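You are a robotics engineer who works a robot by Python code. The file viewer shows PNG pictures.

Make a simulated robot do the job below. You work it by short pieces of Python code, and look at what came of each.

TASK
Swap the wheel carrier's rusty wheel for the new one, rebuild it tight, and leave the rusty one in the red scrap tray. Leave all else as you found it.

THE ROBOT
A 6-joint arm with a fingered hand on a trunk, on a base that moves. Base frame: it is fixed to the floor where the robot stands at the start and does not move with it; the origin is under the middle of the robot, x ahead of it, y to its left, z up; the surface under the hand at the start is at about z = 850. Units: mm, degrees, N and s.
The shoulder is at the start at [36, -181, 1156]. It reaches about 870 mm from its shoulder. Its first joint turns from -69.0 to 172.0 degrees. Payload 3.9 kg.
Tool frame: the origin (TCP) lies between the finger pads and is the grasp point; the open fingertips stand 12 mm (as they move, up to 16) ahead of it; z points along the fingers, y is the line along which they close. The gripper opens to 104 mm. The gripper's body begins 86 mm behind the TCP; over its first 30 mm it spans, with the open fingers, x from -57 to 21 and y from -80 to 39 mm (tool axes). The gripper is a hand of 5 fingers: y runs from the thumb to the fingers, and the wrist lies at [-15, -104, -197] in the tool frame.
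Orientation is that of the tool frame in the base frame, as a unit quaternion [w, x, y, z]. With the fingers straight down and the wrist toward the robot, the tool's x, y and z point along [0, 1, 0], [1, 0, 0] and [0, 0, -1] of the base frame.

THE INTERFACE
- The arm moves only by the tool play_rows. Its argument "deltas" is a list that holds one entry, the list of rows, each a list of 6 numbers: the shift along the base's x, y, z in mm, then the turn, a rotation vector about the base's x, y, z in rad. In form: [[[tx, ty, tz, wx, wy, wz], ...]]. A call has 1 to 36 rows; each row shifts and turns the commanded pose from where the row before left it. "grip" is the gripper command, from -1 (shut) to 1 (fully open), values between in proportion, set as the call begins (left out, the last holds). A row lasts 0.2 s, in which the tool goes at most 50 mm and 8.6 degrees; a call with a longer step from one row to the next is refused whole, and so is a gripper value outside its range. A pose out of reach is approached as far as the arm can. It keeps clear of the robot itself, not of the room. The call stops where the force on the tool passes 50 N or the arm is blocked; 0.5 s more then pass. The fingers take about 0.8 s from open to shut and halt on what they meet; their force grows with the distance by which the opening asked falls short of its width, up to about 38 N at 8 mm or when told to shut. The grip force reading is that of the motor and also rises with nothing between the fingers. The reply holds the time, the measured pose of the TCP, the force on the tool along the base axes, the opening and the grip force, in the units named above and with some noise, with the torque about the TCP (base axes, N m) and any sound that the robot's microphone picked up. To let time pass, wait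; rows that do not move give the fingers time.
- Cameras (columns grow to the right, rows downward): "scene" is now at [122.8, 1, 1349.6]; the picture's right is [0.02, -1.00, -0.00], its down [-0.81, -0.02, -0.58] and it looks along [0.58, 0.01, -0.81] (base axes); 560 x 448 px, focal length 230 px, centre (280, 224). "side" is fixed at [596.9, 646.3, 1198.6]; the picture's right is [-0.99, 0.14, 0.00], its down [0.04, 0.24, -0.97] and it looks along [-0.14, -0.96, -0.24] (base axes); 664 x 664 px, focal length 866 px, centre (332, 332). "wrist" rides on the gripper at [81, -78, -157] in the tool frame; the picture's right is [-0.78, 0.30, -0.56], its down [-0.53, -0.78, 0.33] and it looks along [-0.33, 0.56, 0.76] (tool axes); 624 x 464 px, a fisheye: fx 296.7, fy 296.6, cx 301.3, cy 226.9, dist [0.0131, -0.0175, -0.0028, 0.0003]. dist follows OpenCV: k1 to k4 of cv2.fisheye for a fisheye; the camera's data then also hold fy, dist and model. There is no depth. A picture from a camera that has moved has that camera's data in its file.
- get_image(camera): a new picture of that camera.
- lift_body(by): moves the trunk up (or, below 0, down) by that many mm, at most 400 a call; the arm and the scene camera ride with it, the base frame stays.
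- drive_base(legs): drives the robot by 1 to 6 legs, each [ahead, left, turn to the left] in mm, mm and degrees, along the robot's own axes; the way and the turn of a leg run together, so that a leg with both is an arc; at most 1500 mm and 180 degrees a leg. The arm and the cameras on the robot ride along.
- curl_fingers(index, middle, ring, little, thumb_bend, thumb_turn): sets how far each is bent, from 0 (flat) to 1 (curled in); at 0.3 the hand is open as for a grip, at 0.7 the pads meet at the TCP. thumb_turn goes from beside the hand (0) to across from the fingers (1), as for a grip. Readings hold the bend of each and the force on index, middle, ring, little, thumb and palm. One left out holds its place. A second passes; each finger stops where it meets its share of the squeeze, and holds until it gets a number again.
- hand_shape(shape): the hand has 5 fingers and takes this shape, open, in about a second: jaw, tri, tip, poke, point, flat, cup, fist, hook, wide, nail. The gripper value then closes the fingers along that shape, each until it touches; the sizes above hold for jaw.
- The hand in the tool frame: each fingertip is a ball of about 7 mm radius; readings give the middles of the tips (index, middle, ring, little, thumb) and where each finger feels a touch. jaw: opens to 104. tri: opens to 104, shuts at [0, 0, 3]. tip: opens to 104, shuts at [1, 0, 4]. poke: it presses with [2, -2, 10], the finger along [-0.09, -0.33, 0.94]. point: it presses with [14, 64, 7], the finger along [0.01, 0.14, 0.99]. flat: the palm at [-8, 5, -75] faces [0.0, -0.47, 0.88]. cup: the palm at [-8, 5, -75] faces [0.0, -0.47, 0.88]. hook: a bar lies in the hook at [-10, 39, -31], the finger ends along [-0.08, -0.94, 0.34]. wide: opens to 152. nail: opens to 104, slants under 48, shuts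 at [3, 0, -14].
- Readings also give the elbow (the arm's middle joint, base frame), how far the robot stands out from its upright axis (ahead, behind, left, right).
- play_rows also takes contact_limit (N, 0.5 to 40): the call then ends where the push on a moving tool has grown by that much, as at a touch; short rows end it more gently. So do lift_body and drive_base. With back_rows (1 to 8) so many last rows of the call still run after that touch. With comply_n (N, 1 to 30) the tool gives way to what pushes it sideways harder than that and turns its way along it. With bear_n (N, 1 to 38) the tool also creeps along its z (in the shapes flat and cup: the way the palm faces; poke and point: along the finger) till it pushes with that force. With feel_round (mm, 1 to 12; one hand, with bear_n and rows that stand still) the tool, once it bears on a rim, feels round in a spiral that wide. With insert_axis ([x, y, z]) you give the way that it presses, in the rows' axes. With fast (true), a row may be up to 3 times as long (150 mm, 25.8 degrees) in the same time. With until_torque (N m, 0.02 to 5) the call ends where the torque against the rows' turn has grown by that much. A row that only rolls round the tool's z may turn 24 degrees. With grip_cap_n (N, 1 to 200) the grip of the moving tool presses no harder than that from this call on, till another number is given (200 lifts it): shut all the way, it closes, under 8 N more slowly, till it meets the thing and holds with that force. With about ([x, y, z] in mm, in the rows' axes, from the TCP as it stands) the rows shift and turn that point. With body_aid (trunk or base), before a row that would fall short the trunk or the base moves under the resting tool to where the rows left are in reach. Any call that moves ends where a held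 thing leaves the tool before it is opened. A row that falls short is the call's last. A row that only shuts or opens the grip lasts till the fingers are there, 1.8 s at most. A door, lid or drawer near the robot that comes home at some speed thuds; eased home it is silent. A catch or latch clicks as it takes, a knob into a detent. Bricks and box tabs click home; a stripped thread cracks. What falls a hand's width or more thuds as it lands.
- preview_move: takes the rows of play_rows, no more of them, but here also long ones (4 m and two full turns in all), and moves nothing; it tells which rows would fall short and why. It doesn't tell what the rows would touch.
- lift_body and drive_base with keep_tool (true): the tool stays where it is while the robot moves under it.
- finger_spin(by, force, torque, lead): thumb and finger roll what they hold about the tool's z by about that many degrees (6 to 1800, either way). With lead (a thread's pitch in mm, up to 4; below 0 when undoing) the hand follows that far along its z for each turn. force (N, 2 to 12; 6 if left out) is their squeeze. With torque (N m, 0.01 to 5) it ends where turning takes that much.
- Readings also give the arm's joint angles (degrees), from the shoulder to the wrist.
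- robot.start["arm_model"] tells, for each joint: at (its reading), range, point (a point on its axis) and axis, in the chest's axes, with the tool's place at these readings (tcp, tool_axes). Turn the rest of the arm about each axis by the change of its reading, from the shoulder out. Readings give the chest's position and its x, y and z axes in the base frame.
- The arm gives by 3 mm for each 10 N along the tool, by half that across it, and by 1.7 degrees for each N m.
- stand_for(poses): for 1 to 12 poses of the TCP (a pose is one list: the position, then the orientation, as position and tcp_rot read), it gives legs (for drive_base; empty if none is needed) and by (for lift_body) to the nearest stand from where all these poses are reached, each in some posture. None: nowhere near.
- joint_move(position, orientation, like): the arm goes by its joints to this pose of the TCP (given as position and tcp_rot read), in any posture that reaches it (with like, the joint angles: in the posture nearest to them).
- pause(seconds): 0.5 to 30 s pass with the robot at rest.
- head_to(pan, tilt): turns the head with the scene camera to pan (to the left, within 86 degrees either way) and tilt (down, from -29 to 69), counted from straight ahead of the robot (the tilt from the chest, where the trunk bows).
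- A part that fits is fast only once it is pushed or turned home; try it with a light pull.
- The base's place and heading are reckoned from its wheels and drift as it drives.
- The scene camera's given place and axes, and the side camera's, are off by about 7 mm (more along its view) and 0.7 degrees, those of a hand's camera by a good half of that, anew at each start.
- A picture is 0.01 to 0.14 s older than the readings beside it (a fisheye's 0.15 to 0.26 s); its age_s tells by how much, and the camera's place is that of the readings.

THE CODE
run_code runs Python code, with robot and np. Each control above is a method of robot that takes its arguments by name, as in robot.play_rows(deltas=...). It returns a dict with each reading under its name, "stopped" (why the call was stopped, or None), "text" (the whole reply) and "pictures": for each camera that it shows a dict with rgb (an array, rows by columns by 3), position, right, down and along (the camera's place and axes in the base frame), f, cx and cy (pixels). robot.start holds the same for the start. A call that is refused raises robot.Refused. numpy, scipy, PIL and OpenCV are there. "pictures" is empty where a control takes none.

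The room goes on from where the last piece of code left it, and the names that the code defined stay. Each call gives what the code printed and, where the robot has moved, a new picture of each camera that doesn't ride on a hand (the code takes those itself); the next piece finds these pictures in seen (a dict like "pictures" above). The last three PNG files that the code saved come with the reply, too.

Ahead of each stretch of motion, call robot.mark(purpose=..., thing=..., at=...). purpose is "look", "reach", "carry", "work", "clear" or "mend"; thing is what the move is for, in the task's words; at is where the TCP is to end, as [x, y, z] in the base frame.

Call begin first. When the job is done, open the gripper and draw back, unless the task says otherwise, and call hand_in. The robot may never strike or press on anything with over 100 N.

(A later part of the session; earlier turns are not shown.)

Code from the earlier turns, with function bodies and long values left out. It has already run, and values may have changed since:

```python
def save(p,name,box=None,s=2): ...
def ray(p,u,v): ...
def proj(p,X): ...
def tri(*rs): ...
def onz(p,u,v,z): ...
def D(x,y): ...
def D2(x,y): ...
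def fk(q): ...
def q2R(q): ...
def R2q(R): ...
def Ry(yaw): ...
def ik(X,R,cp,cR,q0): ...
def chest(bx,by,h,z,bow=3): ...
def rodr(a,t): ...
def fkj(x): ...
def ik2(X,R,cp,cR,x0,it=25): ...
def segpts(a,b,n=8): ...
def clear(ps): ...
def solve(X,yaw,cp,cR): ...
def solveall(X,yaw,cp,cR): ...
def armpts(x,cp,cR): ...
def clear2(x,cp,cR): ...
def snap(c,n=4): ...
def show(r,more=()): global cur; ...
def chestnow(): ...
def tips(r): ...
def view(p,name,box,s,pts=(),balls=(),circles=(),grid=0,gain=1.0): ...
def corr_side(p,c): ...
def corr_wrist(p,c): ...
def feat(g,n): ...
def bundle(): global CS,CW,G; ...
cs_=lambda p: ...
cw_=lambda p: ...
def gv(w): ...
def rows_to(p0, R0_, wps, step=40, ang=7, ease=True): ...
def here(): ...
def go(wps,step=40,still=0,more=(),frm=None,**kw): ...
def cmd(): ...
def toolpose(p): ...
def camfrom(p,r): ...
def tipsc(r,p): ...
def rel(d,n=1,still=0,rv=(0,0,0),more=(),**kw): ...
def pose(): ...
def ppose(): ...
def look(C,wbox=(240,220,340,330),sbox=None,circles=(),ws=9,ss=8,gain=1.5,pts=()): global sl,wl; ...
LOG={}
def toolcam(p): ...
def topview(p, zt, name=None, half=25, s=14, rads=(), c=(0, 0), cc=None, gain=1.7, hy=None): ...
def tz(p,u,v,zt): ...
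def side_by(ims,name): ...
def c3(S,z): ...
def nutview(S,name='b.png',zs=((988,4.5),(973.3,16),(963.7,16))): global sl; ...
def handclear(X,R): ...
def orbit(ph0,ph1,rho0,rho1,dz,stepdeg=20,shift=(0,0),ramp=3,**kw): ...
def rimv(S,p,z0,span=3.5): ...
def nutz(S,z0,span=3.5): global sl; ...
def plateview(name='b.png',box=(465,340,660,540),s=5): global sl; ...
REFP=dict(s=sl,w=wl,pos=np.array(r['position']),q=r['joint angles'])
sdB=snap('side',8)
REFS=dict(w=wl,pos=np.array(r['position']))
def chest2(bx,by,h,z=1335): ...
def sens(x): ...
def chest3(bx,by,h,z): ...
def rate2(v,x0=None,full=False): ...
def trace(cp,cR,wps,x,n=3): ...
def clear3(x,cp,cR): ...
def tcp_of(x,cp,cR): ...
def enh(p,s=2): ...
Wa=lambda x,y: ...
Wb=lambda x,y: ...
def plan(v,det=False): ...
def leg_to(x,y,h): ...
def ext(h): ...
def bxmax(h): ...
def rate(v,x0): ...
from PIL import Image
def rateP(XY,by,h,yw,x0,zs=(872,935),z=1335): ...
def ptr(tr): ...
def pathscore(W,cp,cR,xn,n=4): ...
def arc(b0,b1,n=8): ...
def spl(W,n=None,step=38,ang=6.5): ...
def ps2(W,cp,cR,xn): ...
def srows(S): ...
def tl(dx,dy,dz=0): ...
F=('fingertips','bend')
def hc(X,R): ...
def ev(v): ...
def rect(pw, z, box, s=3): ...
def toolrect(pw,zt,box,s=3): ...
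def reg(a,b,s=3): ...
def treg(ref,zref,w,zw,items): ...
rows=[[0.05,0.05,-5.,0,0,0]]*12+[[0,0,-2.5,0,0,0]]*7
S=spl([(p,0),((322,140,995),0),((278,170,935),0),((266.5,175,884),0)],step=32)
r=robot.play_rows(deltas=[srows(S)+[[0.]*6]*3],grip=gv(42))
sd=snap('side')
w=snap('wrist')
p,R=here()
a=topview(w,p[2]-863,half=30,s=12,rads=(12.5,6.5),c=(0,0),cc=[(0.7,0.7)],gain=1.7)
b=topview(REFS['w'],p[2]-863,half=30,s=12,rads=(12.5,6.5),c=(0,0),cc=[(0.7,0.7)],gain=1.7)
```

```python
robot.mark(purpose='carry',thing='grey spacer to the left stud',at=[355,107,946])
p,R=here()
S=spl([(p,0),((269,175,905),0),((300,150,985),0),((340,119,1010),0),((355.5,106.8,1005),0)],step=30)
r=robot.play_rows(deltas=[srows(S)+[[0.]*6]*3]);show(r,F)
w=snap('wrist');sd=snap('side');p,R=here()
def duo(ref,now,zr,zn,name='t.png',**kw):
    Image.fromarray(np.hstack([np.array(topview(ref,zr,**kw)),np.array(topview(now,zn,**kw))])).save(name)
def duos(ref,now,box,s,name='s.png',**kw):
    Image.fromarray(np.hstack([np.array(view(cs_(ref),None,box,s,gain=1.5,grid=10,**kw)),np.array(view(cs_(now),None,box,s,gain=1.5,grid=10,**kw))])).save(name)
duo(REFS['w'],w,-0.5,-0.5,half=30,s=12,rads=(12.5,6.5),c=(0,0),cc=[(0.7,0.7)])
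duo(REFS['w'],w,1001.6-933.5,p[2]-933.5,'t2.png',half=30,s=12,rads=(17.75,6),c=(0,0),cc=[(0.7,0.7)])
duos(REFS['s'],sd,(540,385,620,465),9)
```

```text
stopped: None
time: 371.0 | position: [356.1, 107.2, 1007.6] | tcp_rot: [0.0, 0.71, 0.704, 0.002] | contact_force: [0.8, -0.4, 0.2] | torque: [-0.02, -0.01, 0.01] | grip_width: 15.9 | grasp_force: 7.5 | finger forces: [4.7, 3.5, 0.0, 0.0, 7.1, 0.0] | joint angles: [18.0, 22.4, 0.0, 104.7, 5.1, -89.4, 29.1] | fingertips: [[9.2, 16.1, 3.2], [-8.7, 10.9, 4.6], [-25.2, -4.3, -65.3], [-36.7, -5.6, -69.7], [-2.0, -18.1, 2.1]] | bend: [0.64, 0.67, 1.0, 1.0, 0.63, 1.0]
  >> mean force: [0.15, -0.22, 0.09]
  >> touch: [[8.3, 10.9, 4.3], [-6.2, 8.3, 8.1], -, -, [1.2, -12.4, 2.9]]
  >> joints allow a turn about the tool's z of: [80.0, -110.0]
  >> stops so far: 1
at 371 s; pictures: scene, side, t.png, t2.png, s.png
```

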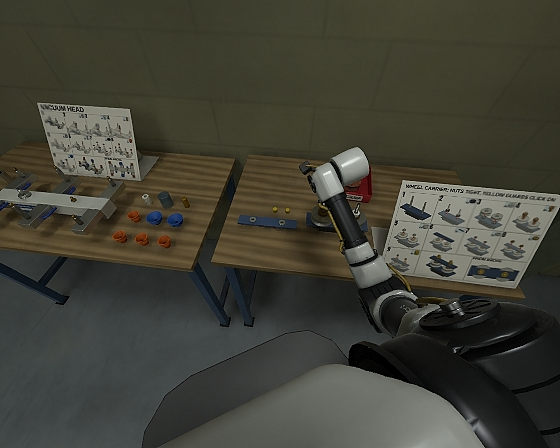

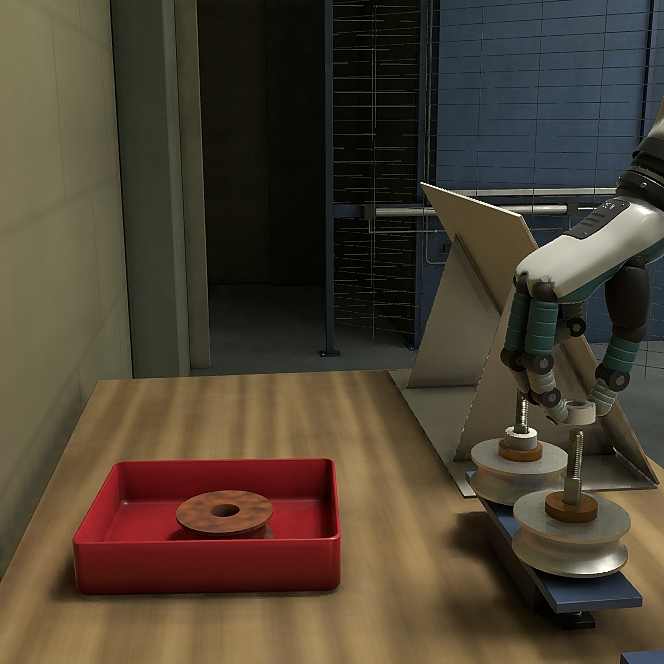

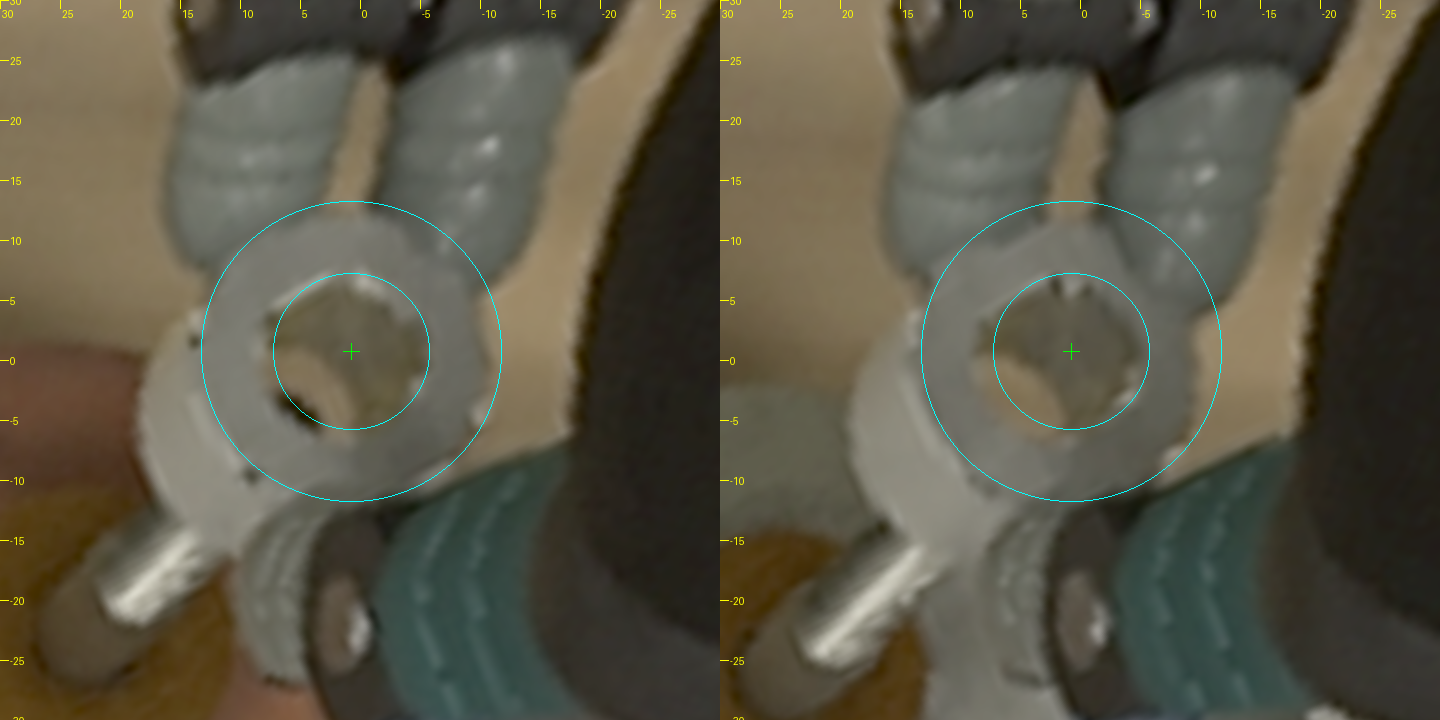

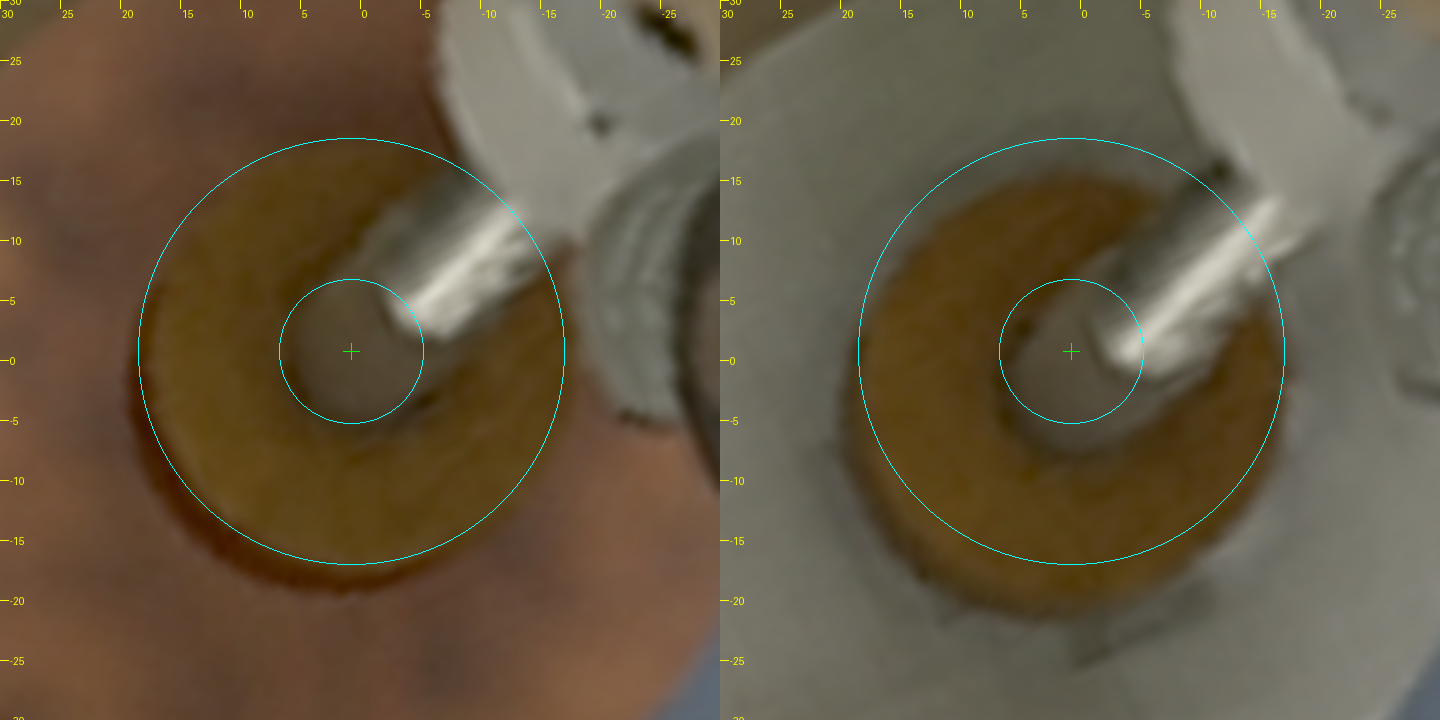

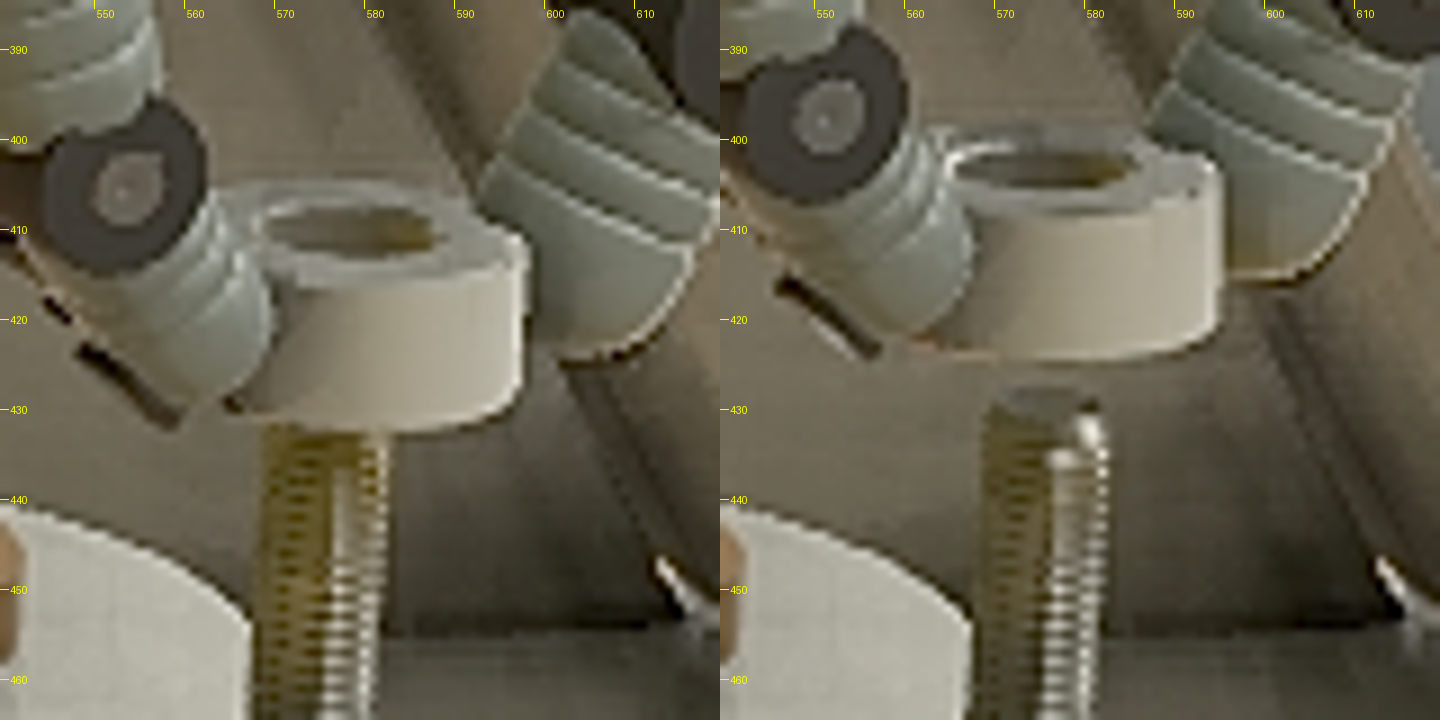

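```python
rel((-1.5,-1.9,-5),2,still=2)
w=snap('wrist');sd2=snap('side');p,R=here()
duos(sd,sd2,(540,385,620,465),9)
duo(REFS['w'],w,1001.6-933.5,p[2]-933.5,'t2.png',half=30,s=12,rads=(17.75,6),c=(0,0),cc=[(2.3,-0.2)])
rows=[[0,0,-3.,0,0,0]]*5+[[0,0,-5.,0,0,0]]*6+[[0,0,-2.5,0,0,0]]*6
show(robot.play_rows(deltas=[rows],contact_limit=2.5))
sd=snap('side');view(cs_(sd),'s2.png',(520,420,640,540),8,gain=1.5,grid=10)
```

```text
stopped: None
time: 372.2 | position: [354.8, 106.4, 1001.2] | tcp_rot: [0.0, 0.71, 0.704, 0.002] | contact_force: [1.0, -0.2, -0.6] | torque: [0.0, -0.01, -0.01] | grip_width: 16.2 | grasp_force: 7.3 | finger forces: [5.0, 3.1, 0.0, 0.0, 7.4, 0.0] | joint angles: [17.1, 22.5, 0.0, 104.7, 5.1, -88.5, 29.4]
  >> mean force: [0.16, 0.29, 0.23]
  >> touch: [[8.4, 10.7, 4.4], [-6.2, 8.1, 6.9], -, -, [1.0, -12.1, 3.2]]
  >> joints allow a turn about the tool's z of: [80.0, -110.0]
  >> stops so far: 1
stopped: stopped in row 17: the force on the tool changed by as much as was asked; the commanded pose now lies on the row's line, as far along as the tool got
time: 376.1 | position: [352.4, 105.1, 947.2] | tcp_rot: [0.0, 0.71, 0.704, 0.002] | contact_force: [-0.8, 0.5, 1.0] | torque: [-0.03, -0.03, -0.01] | grip_width: 15.4 | grasp_force: 6.9 | finger forces: [5.3, 3.1, 0.1, 0.1, 7.4, 0.0] | joint angles: [13.4, 20.4, 0.0, 99.1, 2.7, -79.4, 29.7]
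  >> touch: [[7.3, 10.5, 4.3], [-4.7, 8.3, 7.6], -, -, [0.5, -11.9, 2.9]]
  >> joints allow a turn about the tool's z of: [100.0, -130.0]
  >> stops so far: 1
  >> stopped in row 17: the force on the tool changed by as much as was asked; the commanded pose now lies on the row's line, as far along as the tool got
at 376 s; pictures: scene, side, s.png, t2.png, s2.png
```

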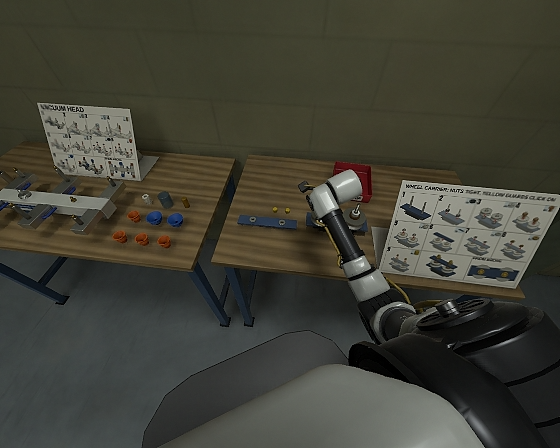

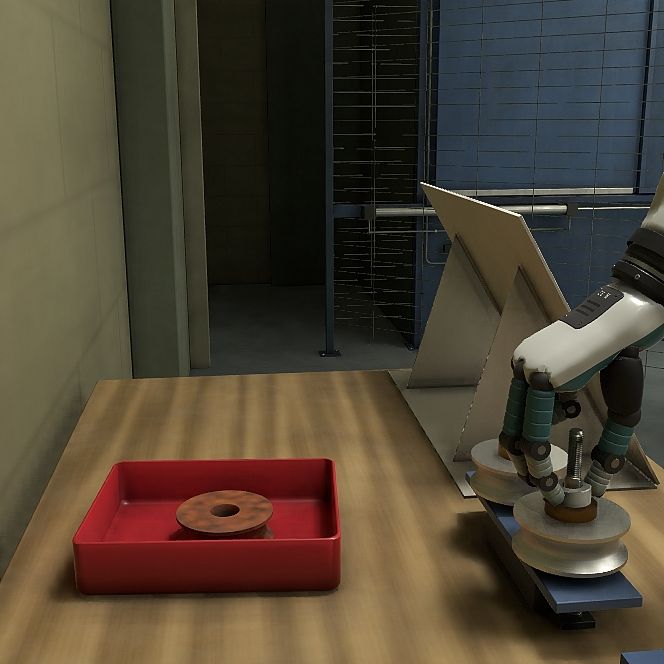

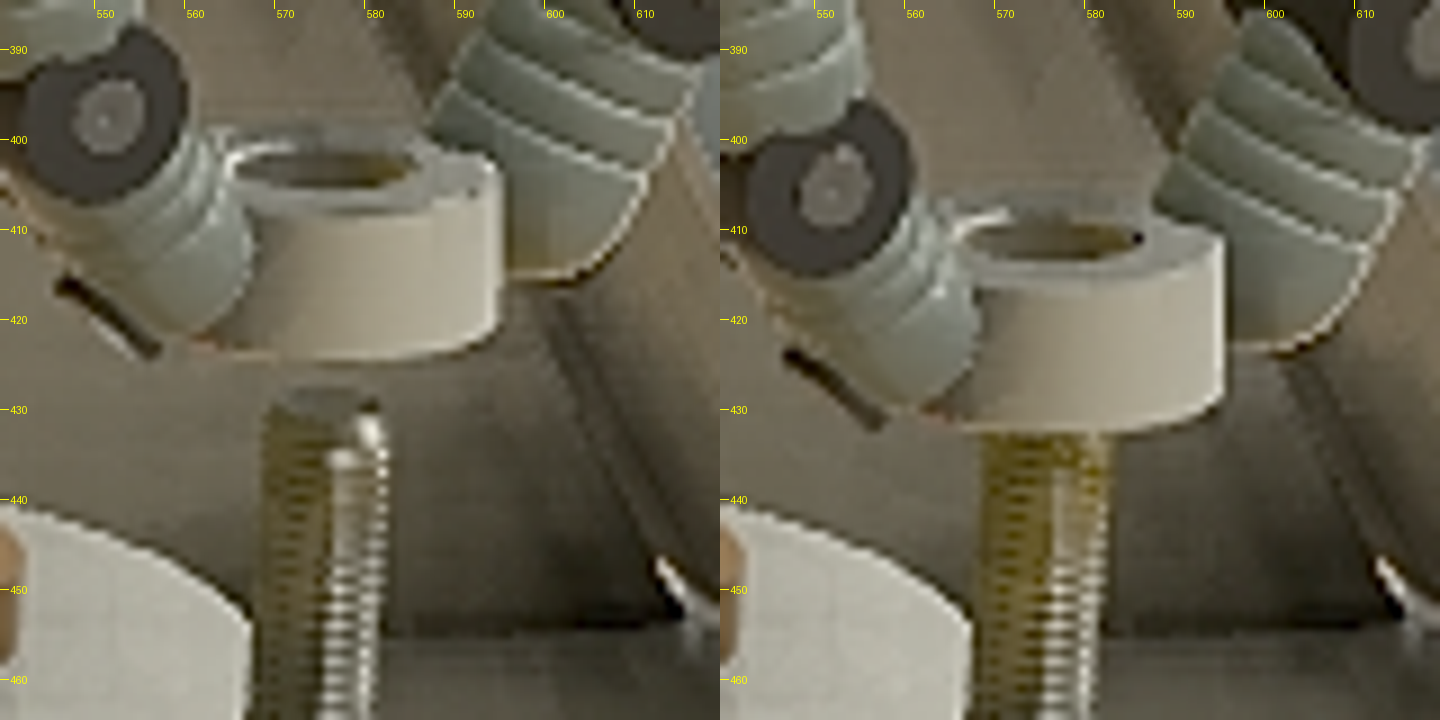

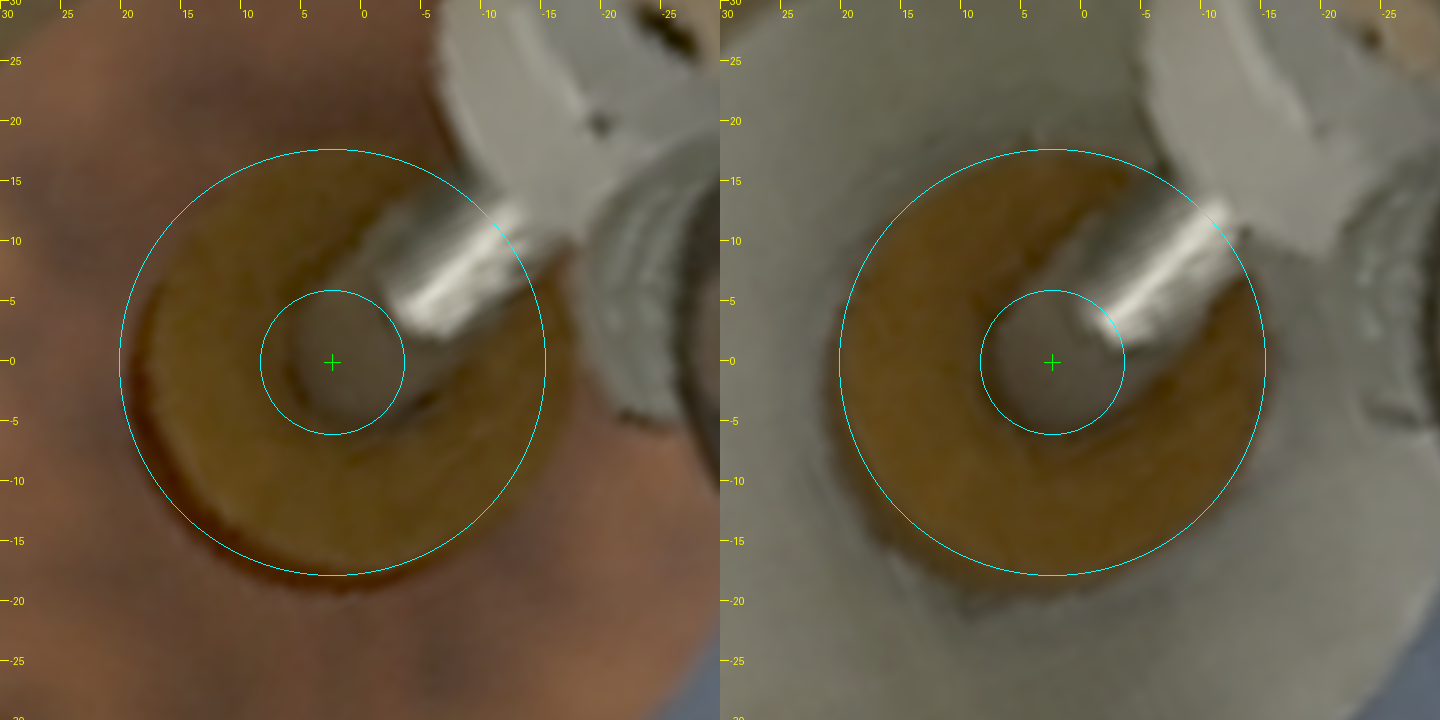

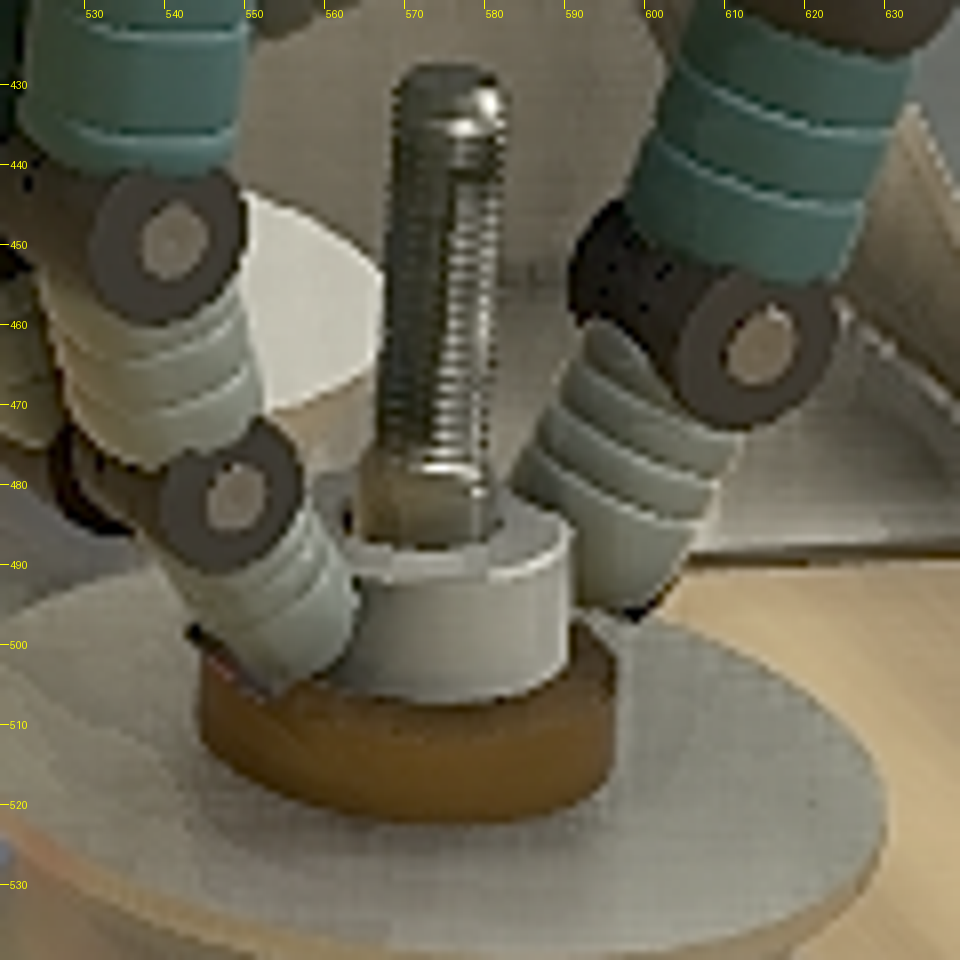

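```python
robot.mark(purpose='clear',thing='grey spacer on the left stud',at=[353,106,1002])
rel((0,0,-0.3),1,still=1,grip=gv(58))
p,R=here()
robot.mark(purpose='reach',thing='top plate with its washers',at=[340.6,304.7,870])
rows=[[0,0,17.,0,0,0]]*3
S=spl([(p+[0,0,51],0),((351,150,1006),-0.3),((344,255,960),-1.2),((340.6,304.7,892),-1.6)],step=34)
rr=srows(S);rr[0]=list(np.array(rr[0])-np.array([0,0,51,0,0,0.]))
r=robot.play_rows(deltas=[rows+rr+[[0.]*6]*3]);show(r,F)
w=snap('wrist');sd=snap('side');p,R=here()
print(LOG['plate'].keys())
topview(w,p[2]-873,'t.png',half=125,hy=45,s=6,rads=(12.5,5.75),c=(0,0),cc=[(55,0),(-55,0),(0,0)])
duos(sdB,sd,(480,400,640,590),4.5)
```

```text
stopped: None
time: 377.8 | position: [352.6, 105.4, 946.9] | tcp_rot: [0.0, 0.71, 0.704, 0.002] | contact_force: [0.1, 0.4, 0.1] | torque: [-0.01, -0.03, -0.02] | grip_width: 58.0 | grasp_force: 0.1 | finger forces: [0.1, 0.0, 0.1, 0.0, 0.0, 0.0] | joint angles: [13.4, 20.4, 0.0, 99.1, 2.7, -79.4, 29.7]
  >> joints allow a turn about the tool's z of: [100.0, -130.0]
  >> stops so far: 1
stopped: None
time: 380.9 | position: [343.5, 303.8, 889.8] | tcp_rot: [0.001, 0.712, 0.702, -0.002] | contact_force: [-0.8, 1.1, -0.5] | torque: [0.0, -0.01, 0.0] | grip_width: 58.0 | grasp_force: 0.1 | finger forces: [0.0, 0.0, 0.0, 0.0, 0.1, 0.1] | joint angles: [26.1, -9.2, 0.0, 71.8, -28.6, -66.8, 34.3] | fingertips: [[8.6, 36.4, 3.6], [-9.1, 35.5, 4.3], [-25.1, -6.9, -56.0], [-35.9, -8.8, -62.1], [0.0, -37.2, 3.4]] | bend: [0.48, 0.48, 0.95, 0.96, 0.47, 1.0]
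  >> mean force: [-0.12, 0.51, 0.16]
  >> joints allow a turn about the tool's z of: [70.0, -110.0]
  >> stops so far: 1
dict_keys(['pos', 'w'])
at 381 s; pictures: scene, side, t.png, s.png
```

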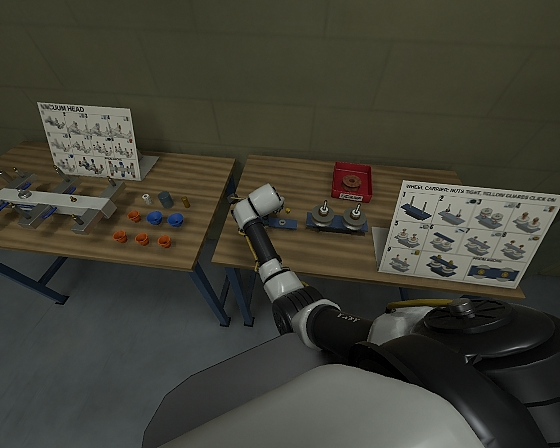

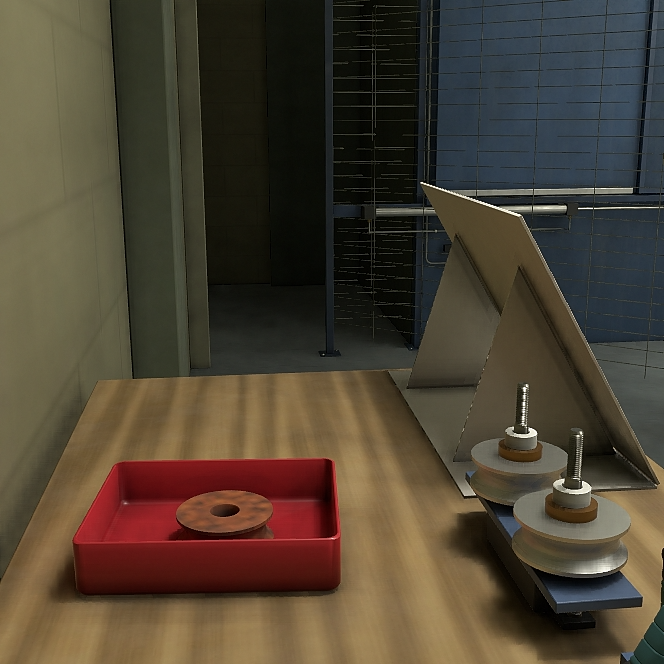

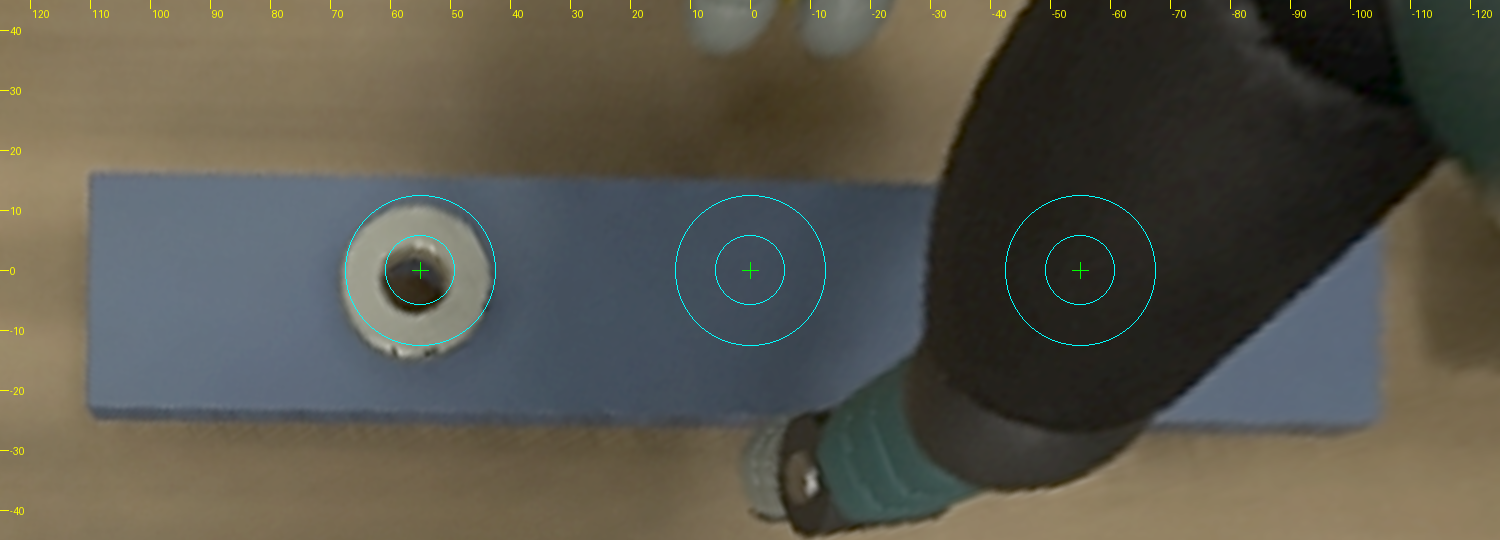

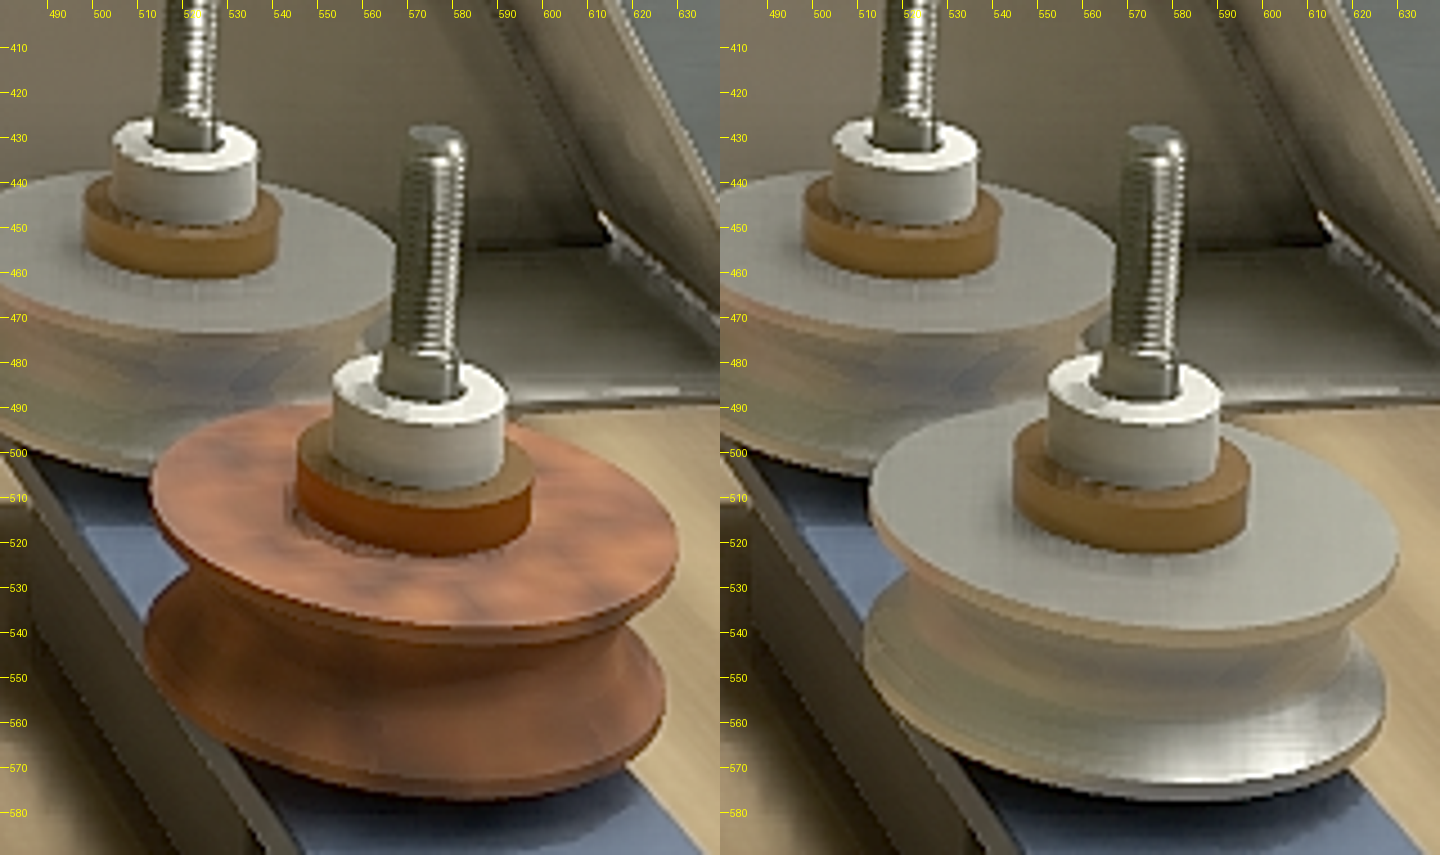

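```python
rel(tl(1.5,-3.2,-19.3),3,rv=(0,0,np.radians(-0.8)),still=2)
w=snap('wrist');p,R=here()
a=topview(LOG['plate']['w'],-1.9,half=125,hy=35,s=6,rads=(12.5,5.75),c=(0,0),cc=[(55,0),(-55,0),(0,0)])
b=topview(w,-1.9,half=125,hy=35,s=6,rads=(12.5,5.75),c=(0,0),cc=[(55,0),(-55,0),(0,0)])
c=topview(REFP['w'],-1.9,half=125,hy=35,s=6,rads=(12.5,5.75),c=(0,0),cc=[(55,0),(-55,0),(0,0)])
Image.fromarray(np.vstack([np.array(a),np.array(b),np.array(c)])).save('t.png');print(LOG['plate']['pos'],REFP.keys())
```

```text
stopped: None
time: 382.7 | position: [339.8, 305.9, 872.8] | tcp_rot: [0.0, 0.719, 0.695, -0.002] | contact_force: [0.1, 0.3, 0.0] | torque: [0.04, 0.05, 0.02] | grip_width: 58.0 | grasp_force: 0.1 | finger forces: [0.0, 0.0, 0.1, 0.0, 0.0, 0.0] | joint angles: [25.2, -9.4, 0.0, 69.5, -29.9, -64.4, 37.0]
  >> mean force: [0.13, 0.17, 0.0]
  >> joints allow a turn about the tool's z of: [70.0, -110.0]
  >> stops so far: 1
[337.2 308.7 869. ] dict_keys(['s', 'w', 'pos', 'q'])
at 383 s; pictures: scene, side, t.png
```

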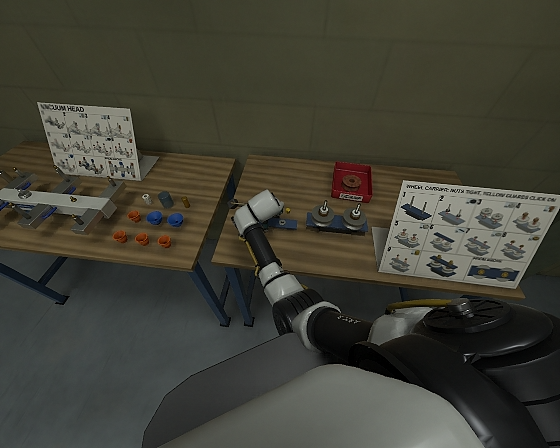

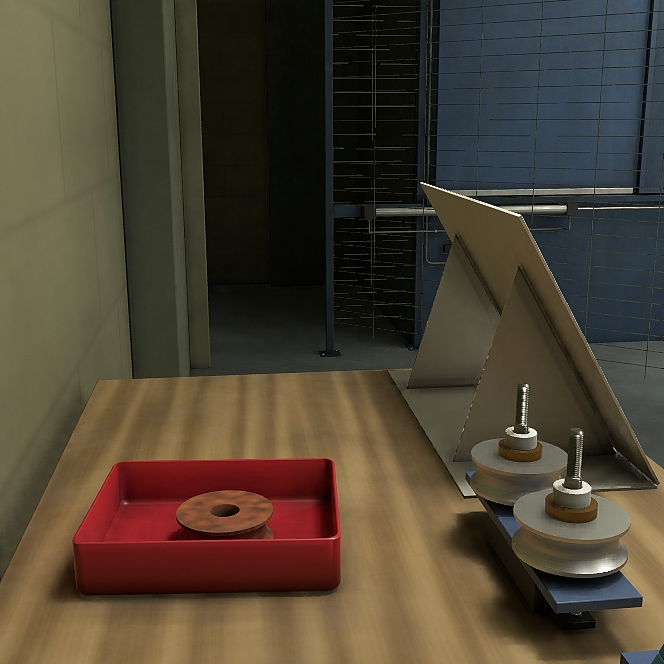

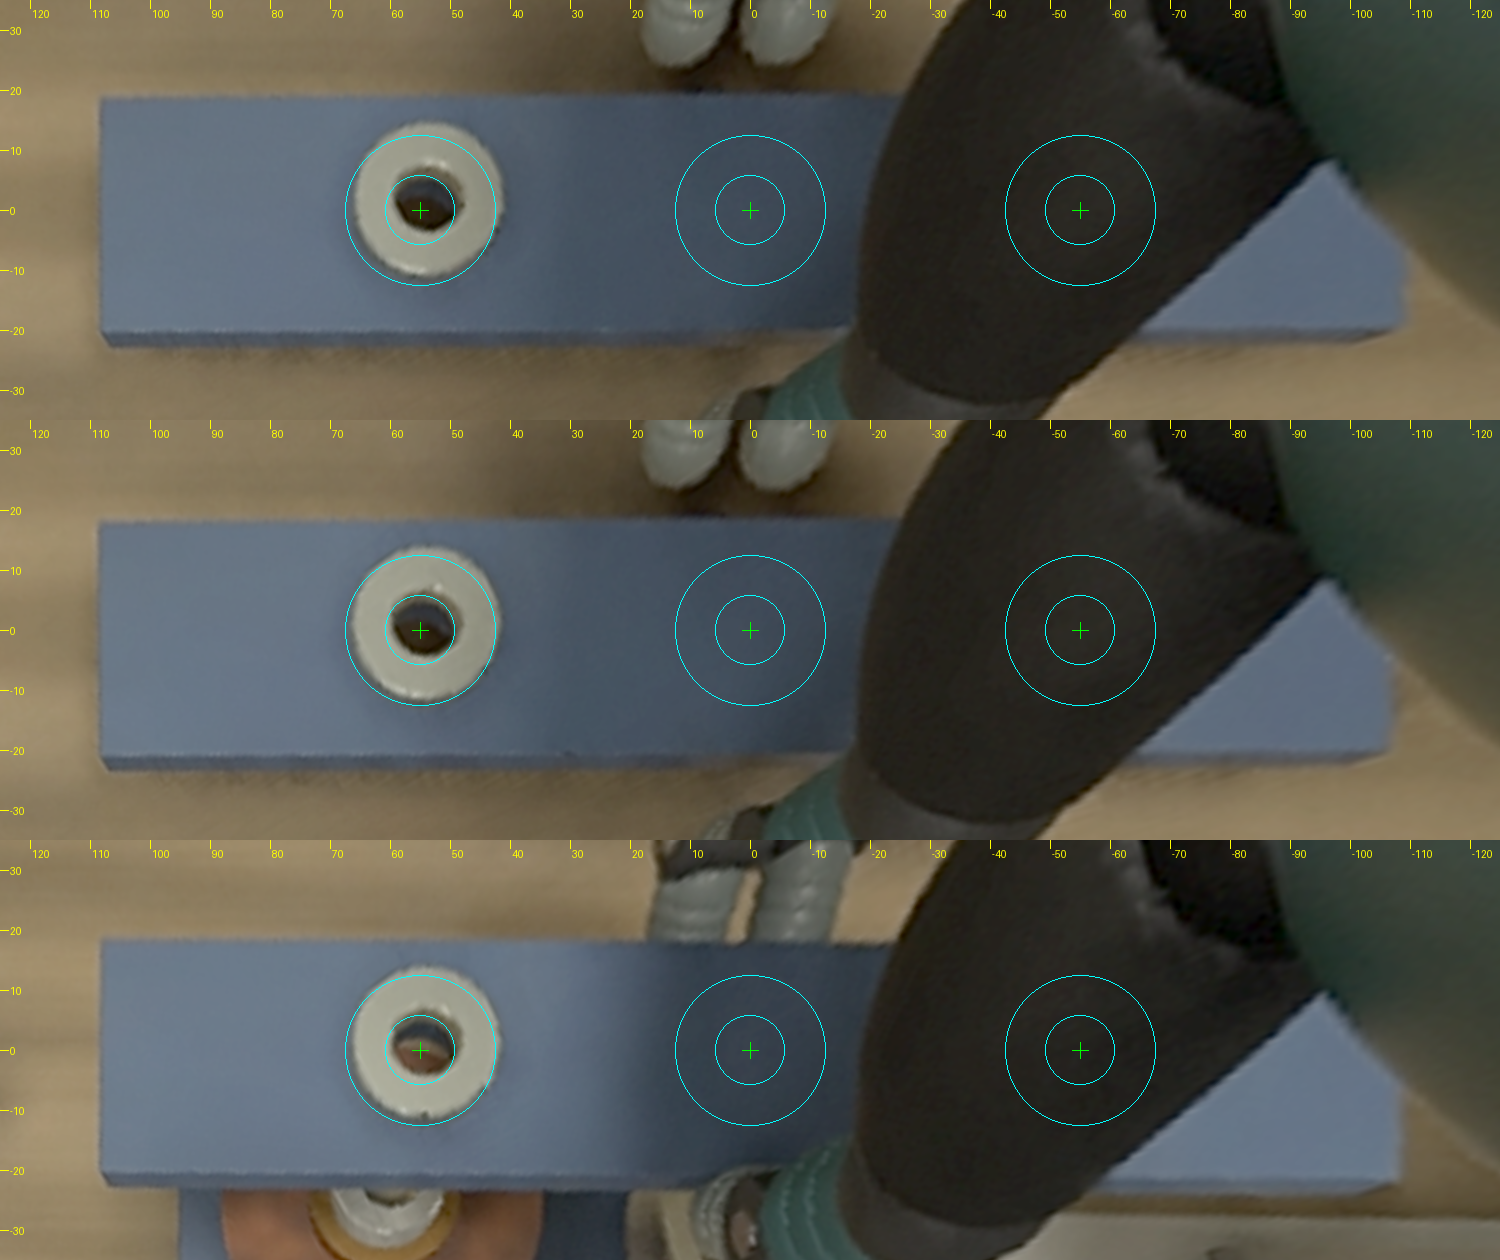

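```python
rel((0,0,-1.5),1,still=4,grip=-1,grip_cap_n=7,more=F)
rel((0,0,0),1,still=1,grip=-1,grip_cap_n=14,more=F)
w=snap('wrist');p,R=here()
b=topview(w,-1.9,half=125,hy=35,s=6,rads=(12.5,5.75),c=(0,0),cc=[(55,0),(-55,0),(0,0)])
Image.fromarray(np.vstack([np.array(b),np.array(c)])).save('t.png')
```

```text
stopped: None
time: 384.2 | position: [339.8, 306.9, 871.3] | tcp_rot: [0.0, 0.719, 0.695, -0.002] | contact_force: [1.4, 0.1, 0.0] | torque: [-0.01, 0.0, 0.04] | grip_width: 35.0 | grasp_force: 7.3 | finger forces: [3.2, 4.3, 0.0, 0.0, 6.0, 0.0] | joint angles: [25.2, -9.4, 0.0, 69.3, -30.0, -64.2, 37.1] | fingertips: [[9.9, 24.2, 4.3], [-9.1, 24.3, 4.2], [-24.8, -7.1, -57.2], [-36.0, -8.2, -64.7], [0.0, -27.4, 2.9]] | bend: [0.57, 0.57, 0.97, 0.98, 0.56, 1.0]
  >> mean force: [0.92, -0.05, -0.1]
  >> touch: [[7.9, 19.1, 4.5], [-8.6, 19.1, 4.1], -, -, [-0.6, -20.3, 3.0]]
  >> joints allow a turn about the tool's z of: [70.0, -110.0]
  >> stops so far: 1
stopped: None
time: 385.1 | position: [339.8, 307.1, 871.3] | tcp_rot: [0.0, 0.719, 0.695, -0.002] | contact_force: [1.9, -0.2, -0.6] | torque: [0.0, -0.03, 0.02] | grip_width: 34.0 | grasp_force: 14.1 | finger forces: [7.5, 7.5, 0.0, 0.0, 13.1, 0.0] | joint angles: [25.2, -9.4, 0.0, 69.3, -30.0, -64.2, 37.1] | fingertips: [[7.9, 24.7, 4.1], [-9.1, 24.3, 4.2], [-25.6, -5.0, -64.7], [-35.8, -5.8, -70.2], [-0.2, -26.0, 3.0]] | bend: [0.57, 0.57, 1.0, 1.0, 0.56, 1.0]
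  >> mean force: [1.58, -0.07, 0.21]
  >> touch: [[8.5, 19.1, 3.8], [-9.8, 18.6, 4.7], -, -, [0.4, -20.6, 3.2]]
  >> joints allow a turn about the tool's z of: [70.0, -110.0]
  >> stops so far: 1
at 385 s; pictures: scene, side, t.png
```

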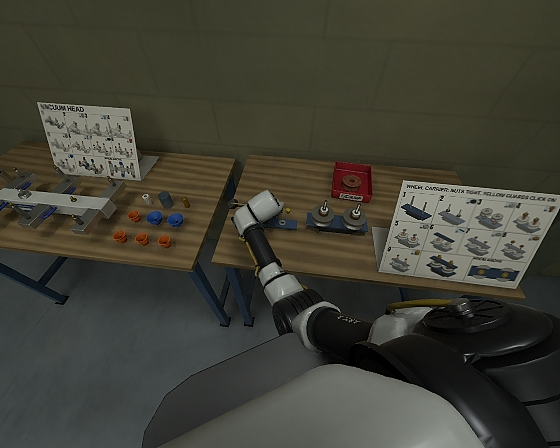

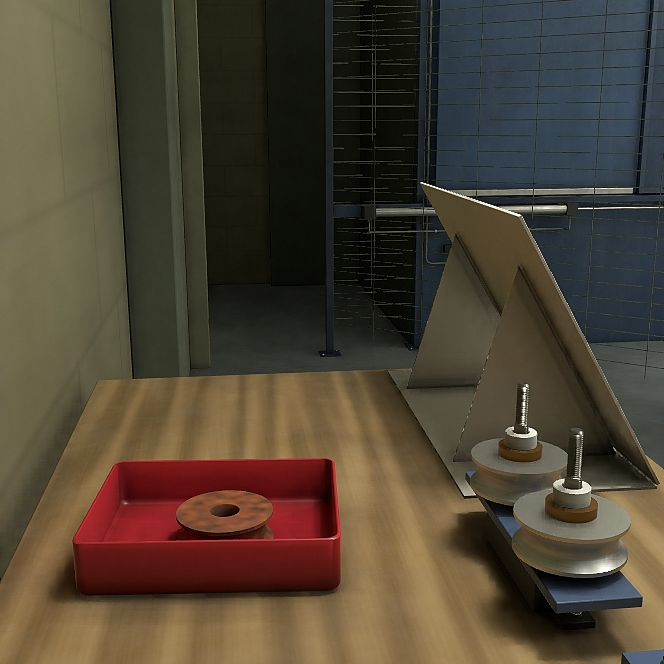

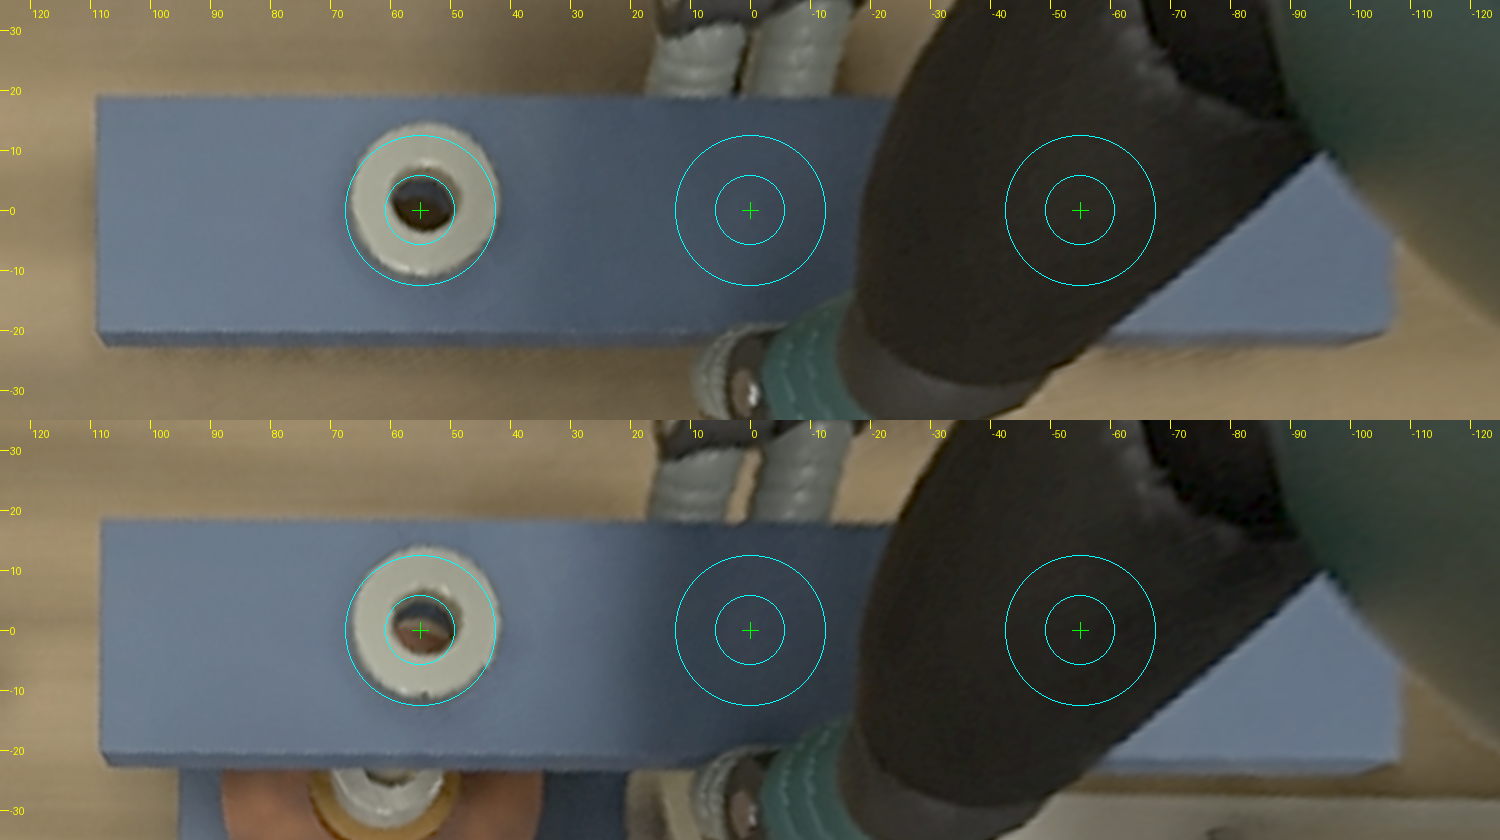

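```python
robot.mark(purpose='carry',thing='top plate with its washers onto both studs',at=[353,52.5,953])
p,R=here();y0=np.degrees(np.arctan2(R[1,1],R[0,1]));print(y0,REFP['q'])
S=spl([(p,y0),((340.3,306,915),y0),((343,275,990),-2),((349,170,1010),-2),((353.2,52.5,1004),-2)],step=24)
print(np.round([s[0] for s in S]).tolist())
r=robot.play_rows(deltas=[srows(S)+[[0.]*6]*3]);show(r,F)
w=snap('wrist');sd=snap('side');p,R=here()
b=topview(w,-1.9,half=125,hy=35,s=6,rads=(12.5,5.75),c=(0,0),cc=[(55,0),(-55,0),(0,0)])
Image.fromarray(np.vstack([np.array(c),np.array(b)])).save('t.png')
duos(REFP['s'],sd,(480,340,664,500),4.5)
duo(REFP['w'],w,1000.4-946.3,p[2]-946.3,'t2.png',half=30,s=12,rads=(12.5,6),c=(55,0),cc=[(55,0)])
```

```text
-1.9450192689632932 [10.1, 35.0, 0.0, 107.7, 15.1, -84.8, 36.4]
[[340.0, 307.0, 871.0], [340.0, 307.0, 886.0], [340.0, 307.0, 902.0], [340.0, 305.0, 922.0], [341.0, 301.0, 943.0], [342.0, 293.0, 964.0], [343.0, 281.0, 983.0], [344.0, 265.0, 998.0], [345.0, 243.0, 1006.0], [346.0, 219.0, 1010.0], [348.0, 193.0, 1011.0], [349.0, 167.0, 1010.0], [350.0, 143.0, 1009.0], [351.0, 121.0, 1008.0], [352.0, 101.0, 1007.0], [352.0, 83.0, 1006.0], [353.0, 67.0, 1005.0], [353.0, 53.0, 1004.0]]
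stopped: None
time: 389.2 | position: [352.7, 50.6, 1003.1] | tcp_rot: [-0.003, 0.718, 0.696, 0.001] | contact_force: [-0.7, -0.2, -5.5] | torque: [0.01, -0.01, 0.02] | grip_width: 32.8 | grasp_force: 14.0 | finger forces: [6.4, 7.0, 0.0, 0.0, 13.4, 0.1] | joint angles: [10.4, 35.4, 0.0, 107.8, 15.7, -85.3, 36.8] | fingertips: [[7.9, 23.0, 3.9], [-9.2, 22.7, 3.7], [-25.1, -4.6, -64.5], [-37.2, -5.3, -70.1], [-0.2, -26.0, 3.0]] | bend: [0.58, 0.57, 1.0, 1.0, 0.56, 1.0]
  >> mean force: [-0.12, -0.33, -5.53]
  >> touch: [[8.4, 19.4, 3.5], [-8.8, 18.4, 3.7], -, -, [-0.1, -21.3, 3.0]]
  >> joints allow a turn about the tool's z of: [70.0, -110.0]
  >> stops so far: 1
at 389 s; pictures: scene, side, t.png, s.png, t2.png
```

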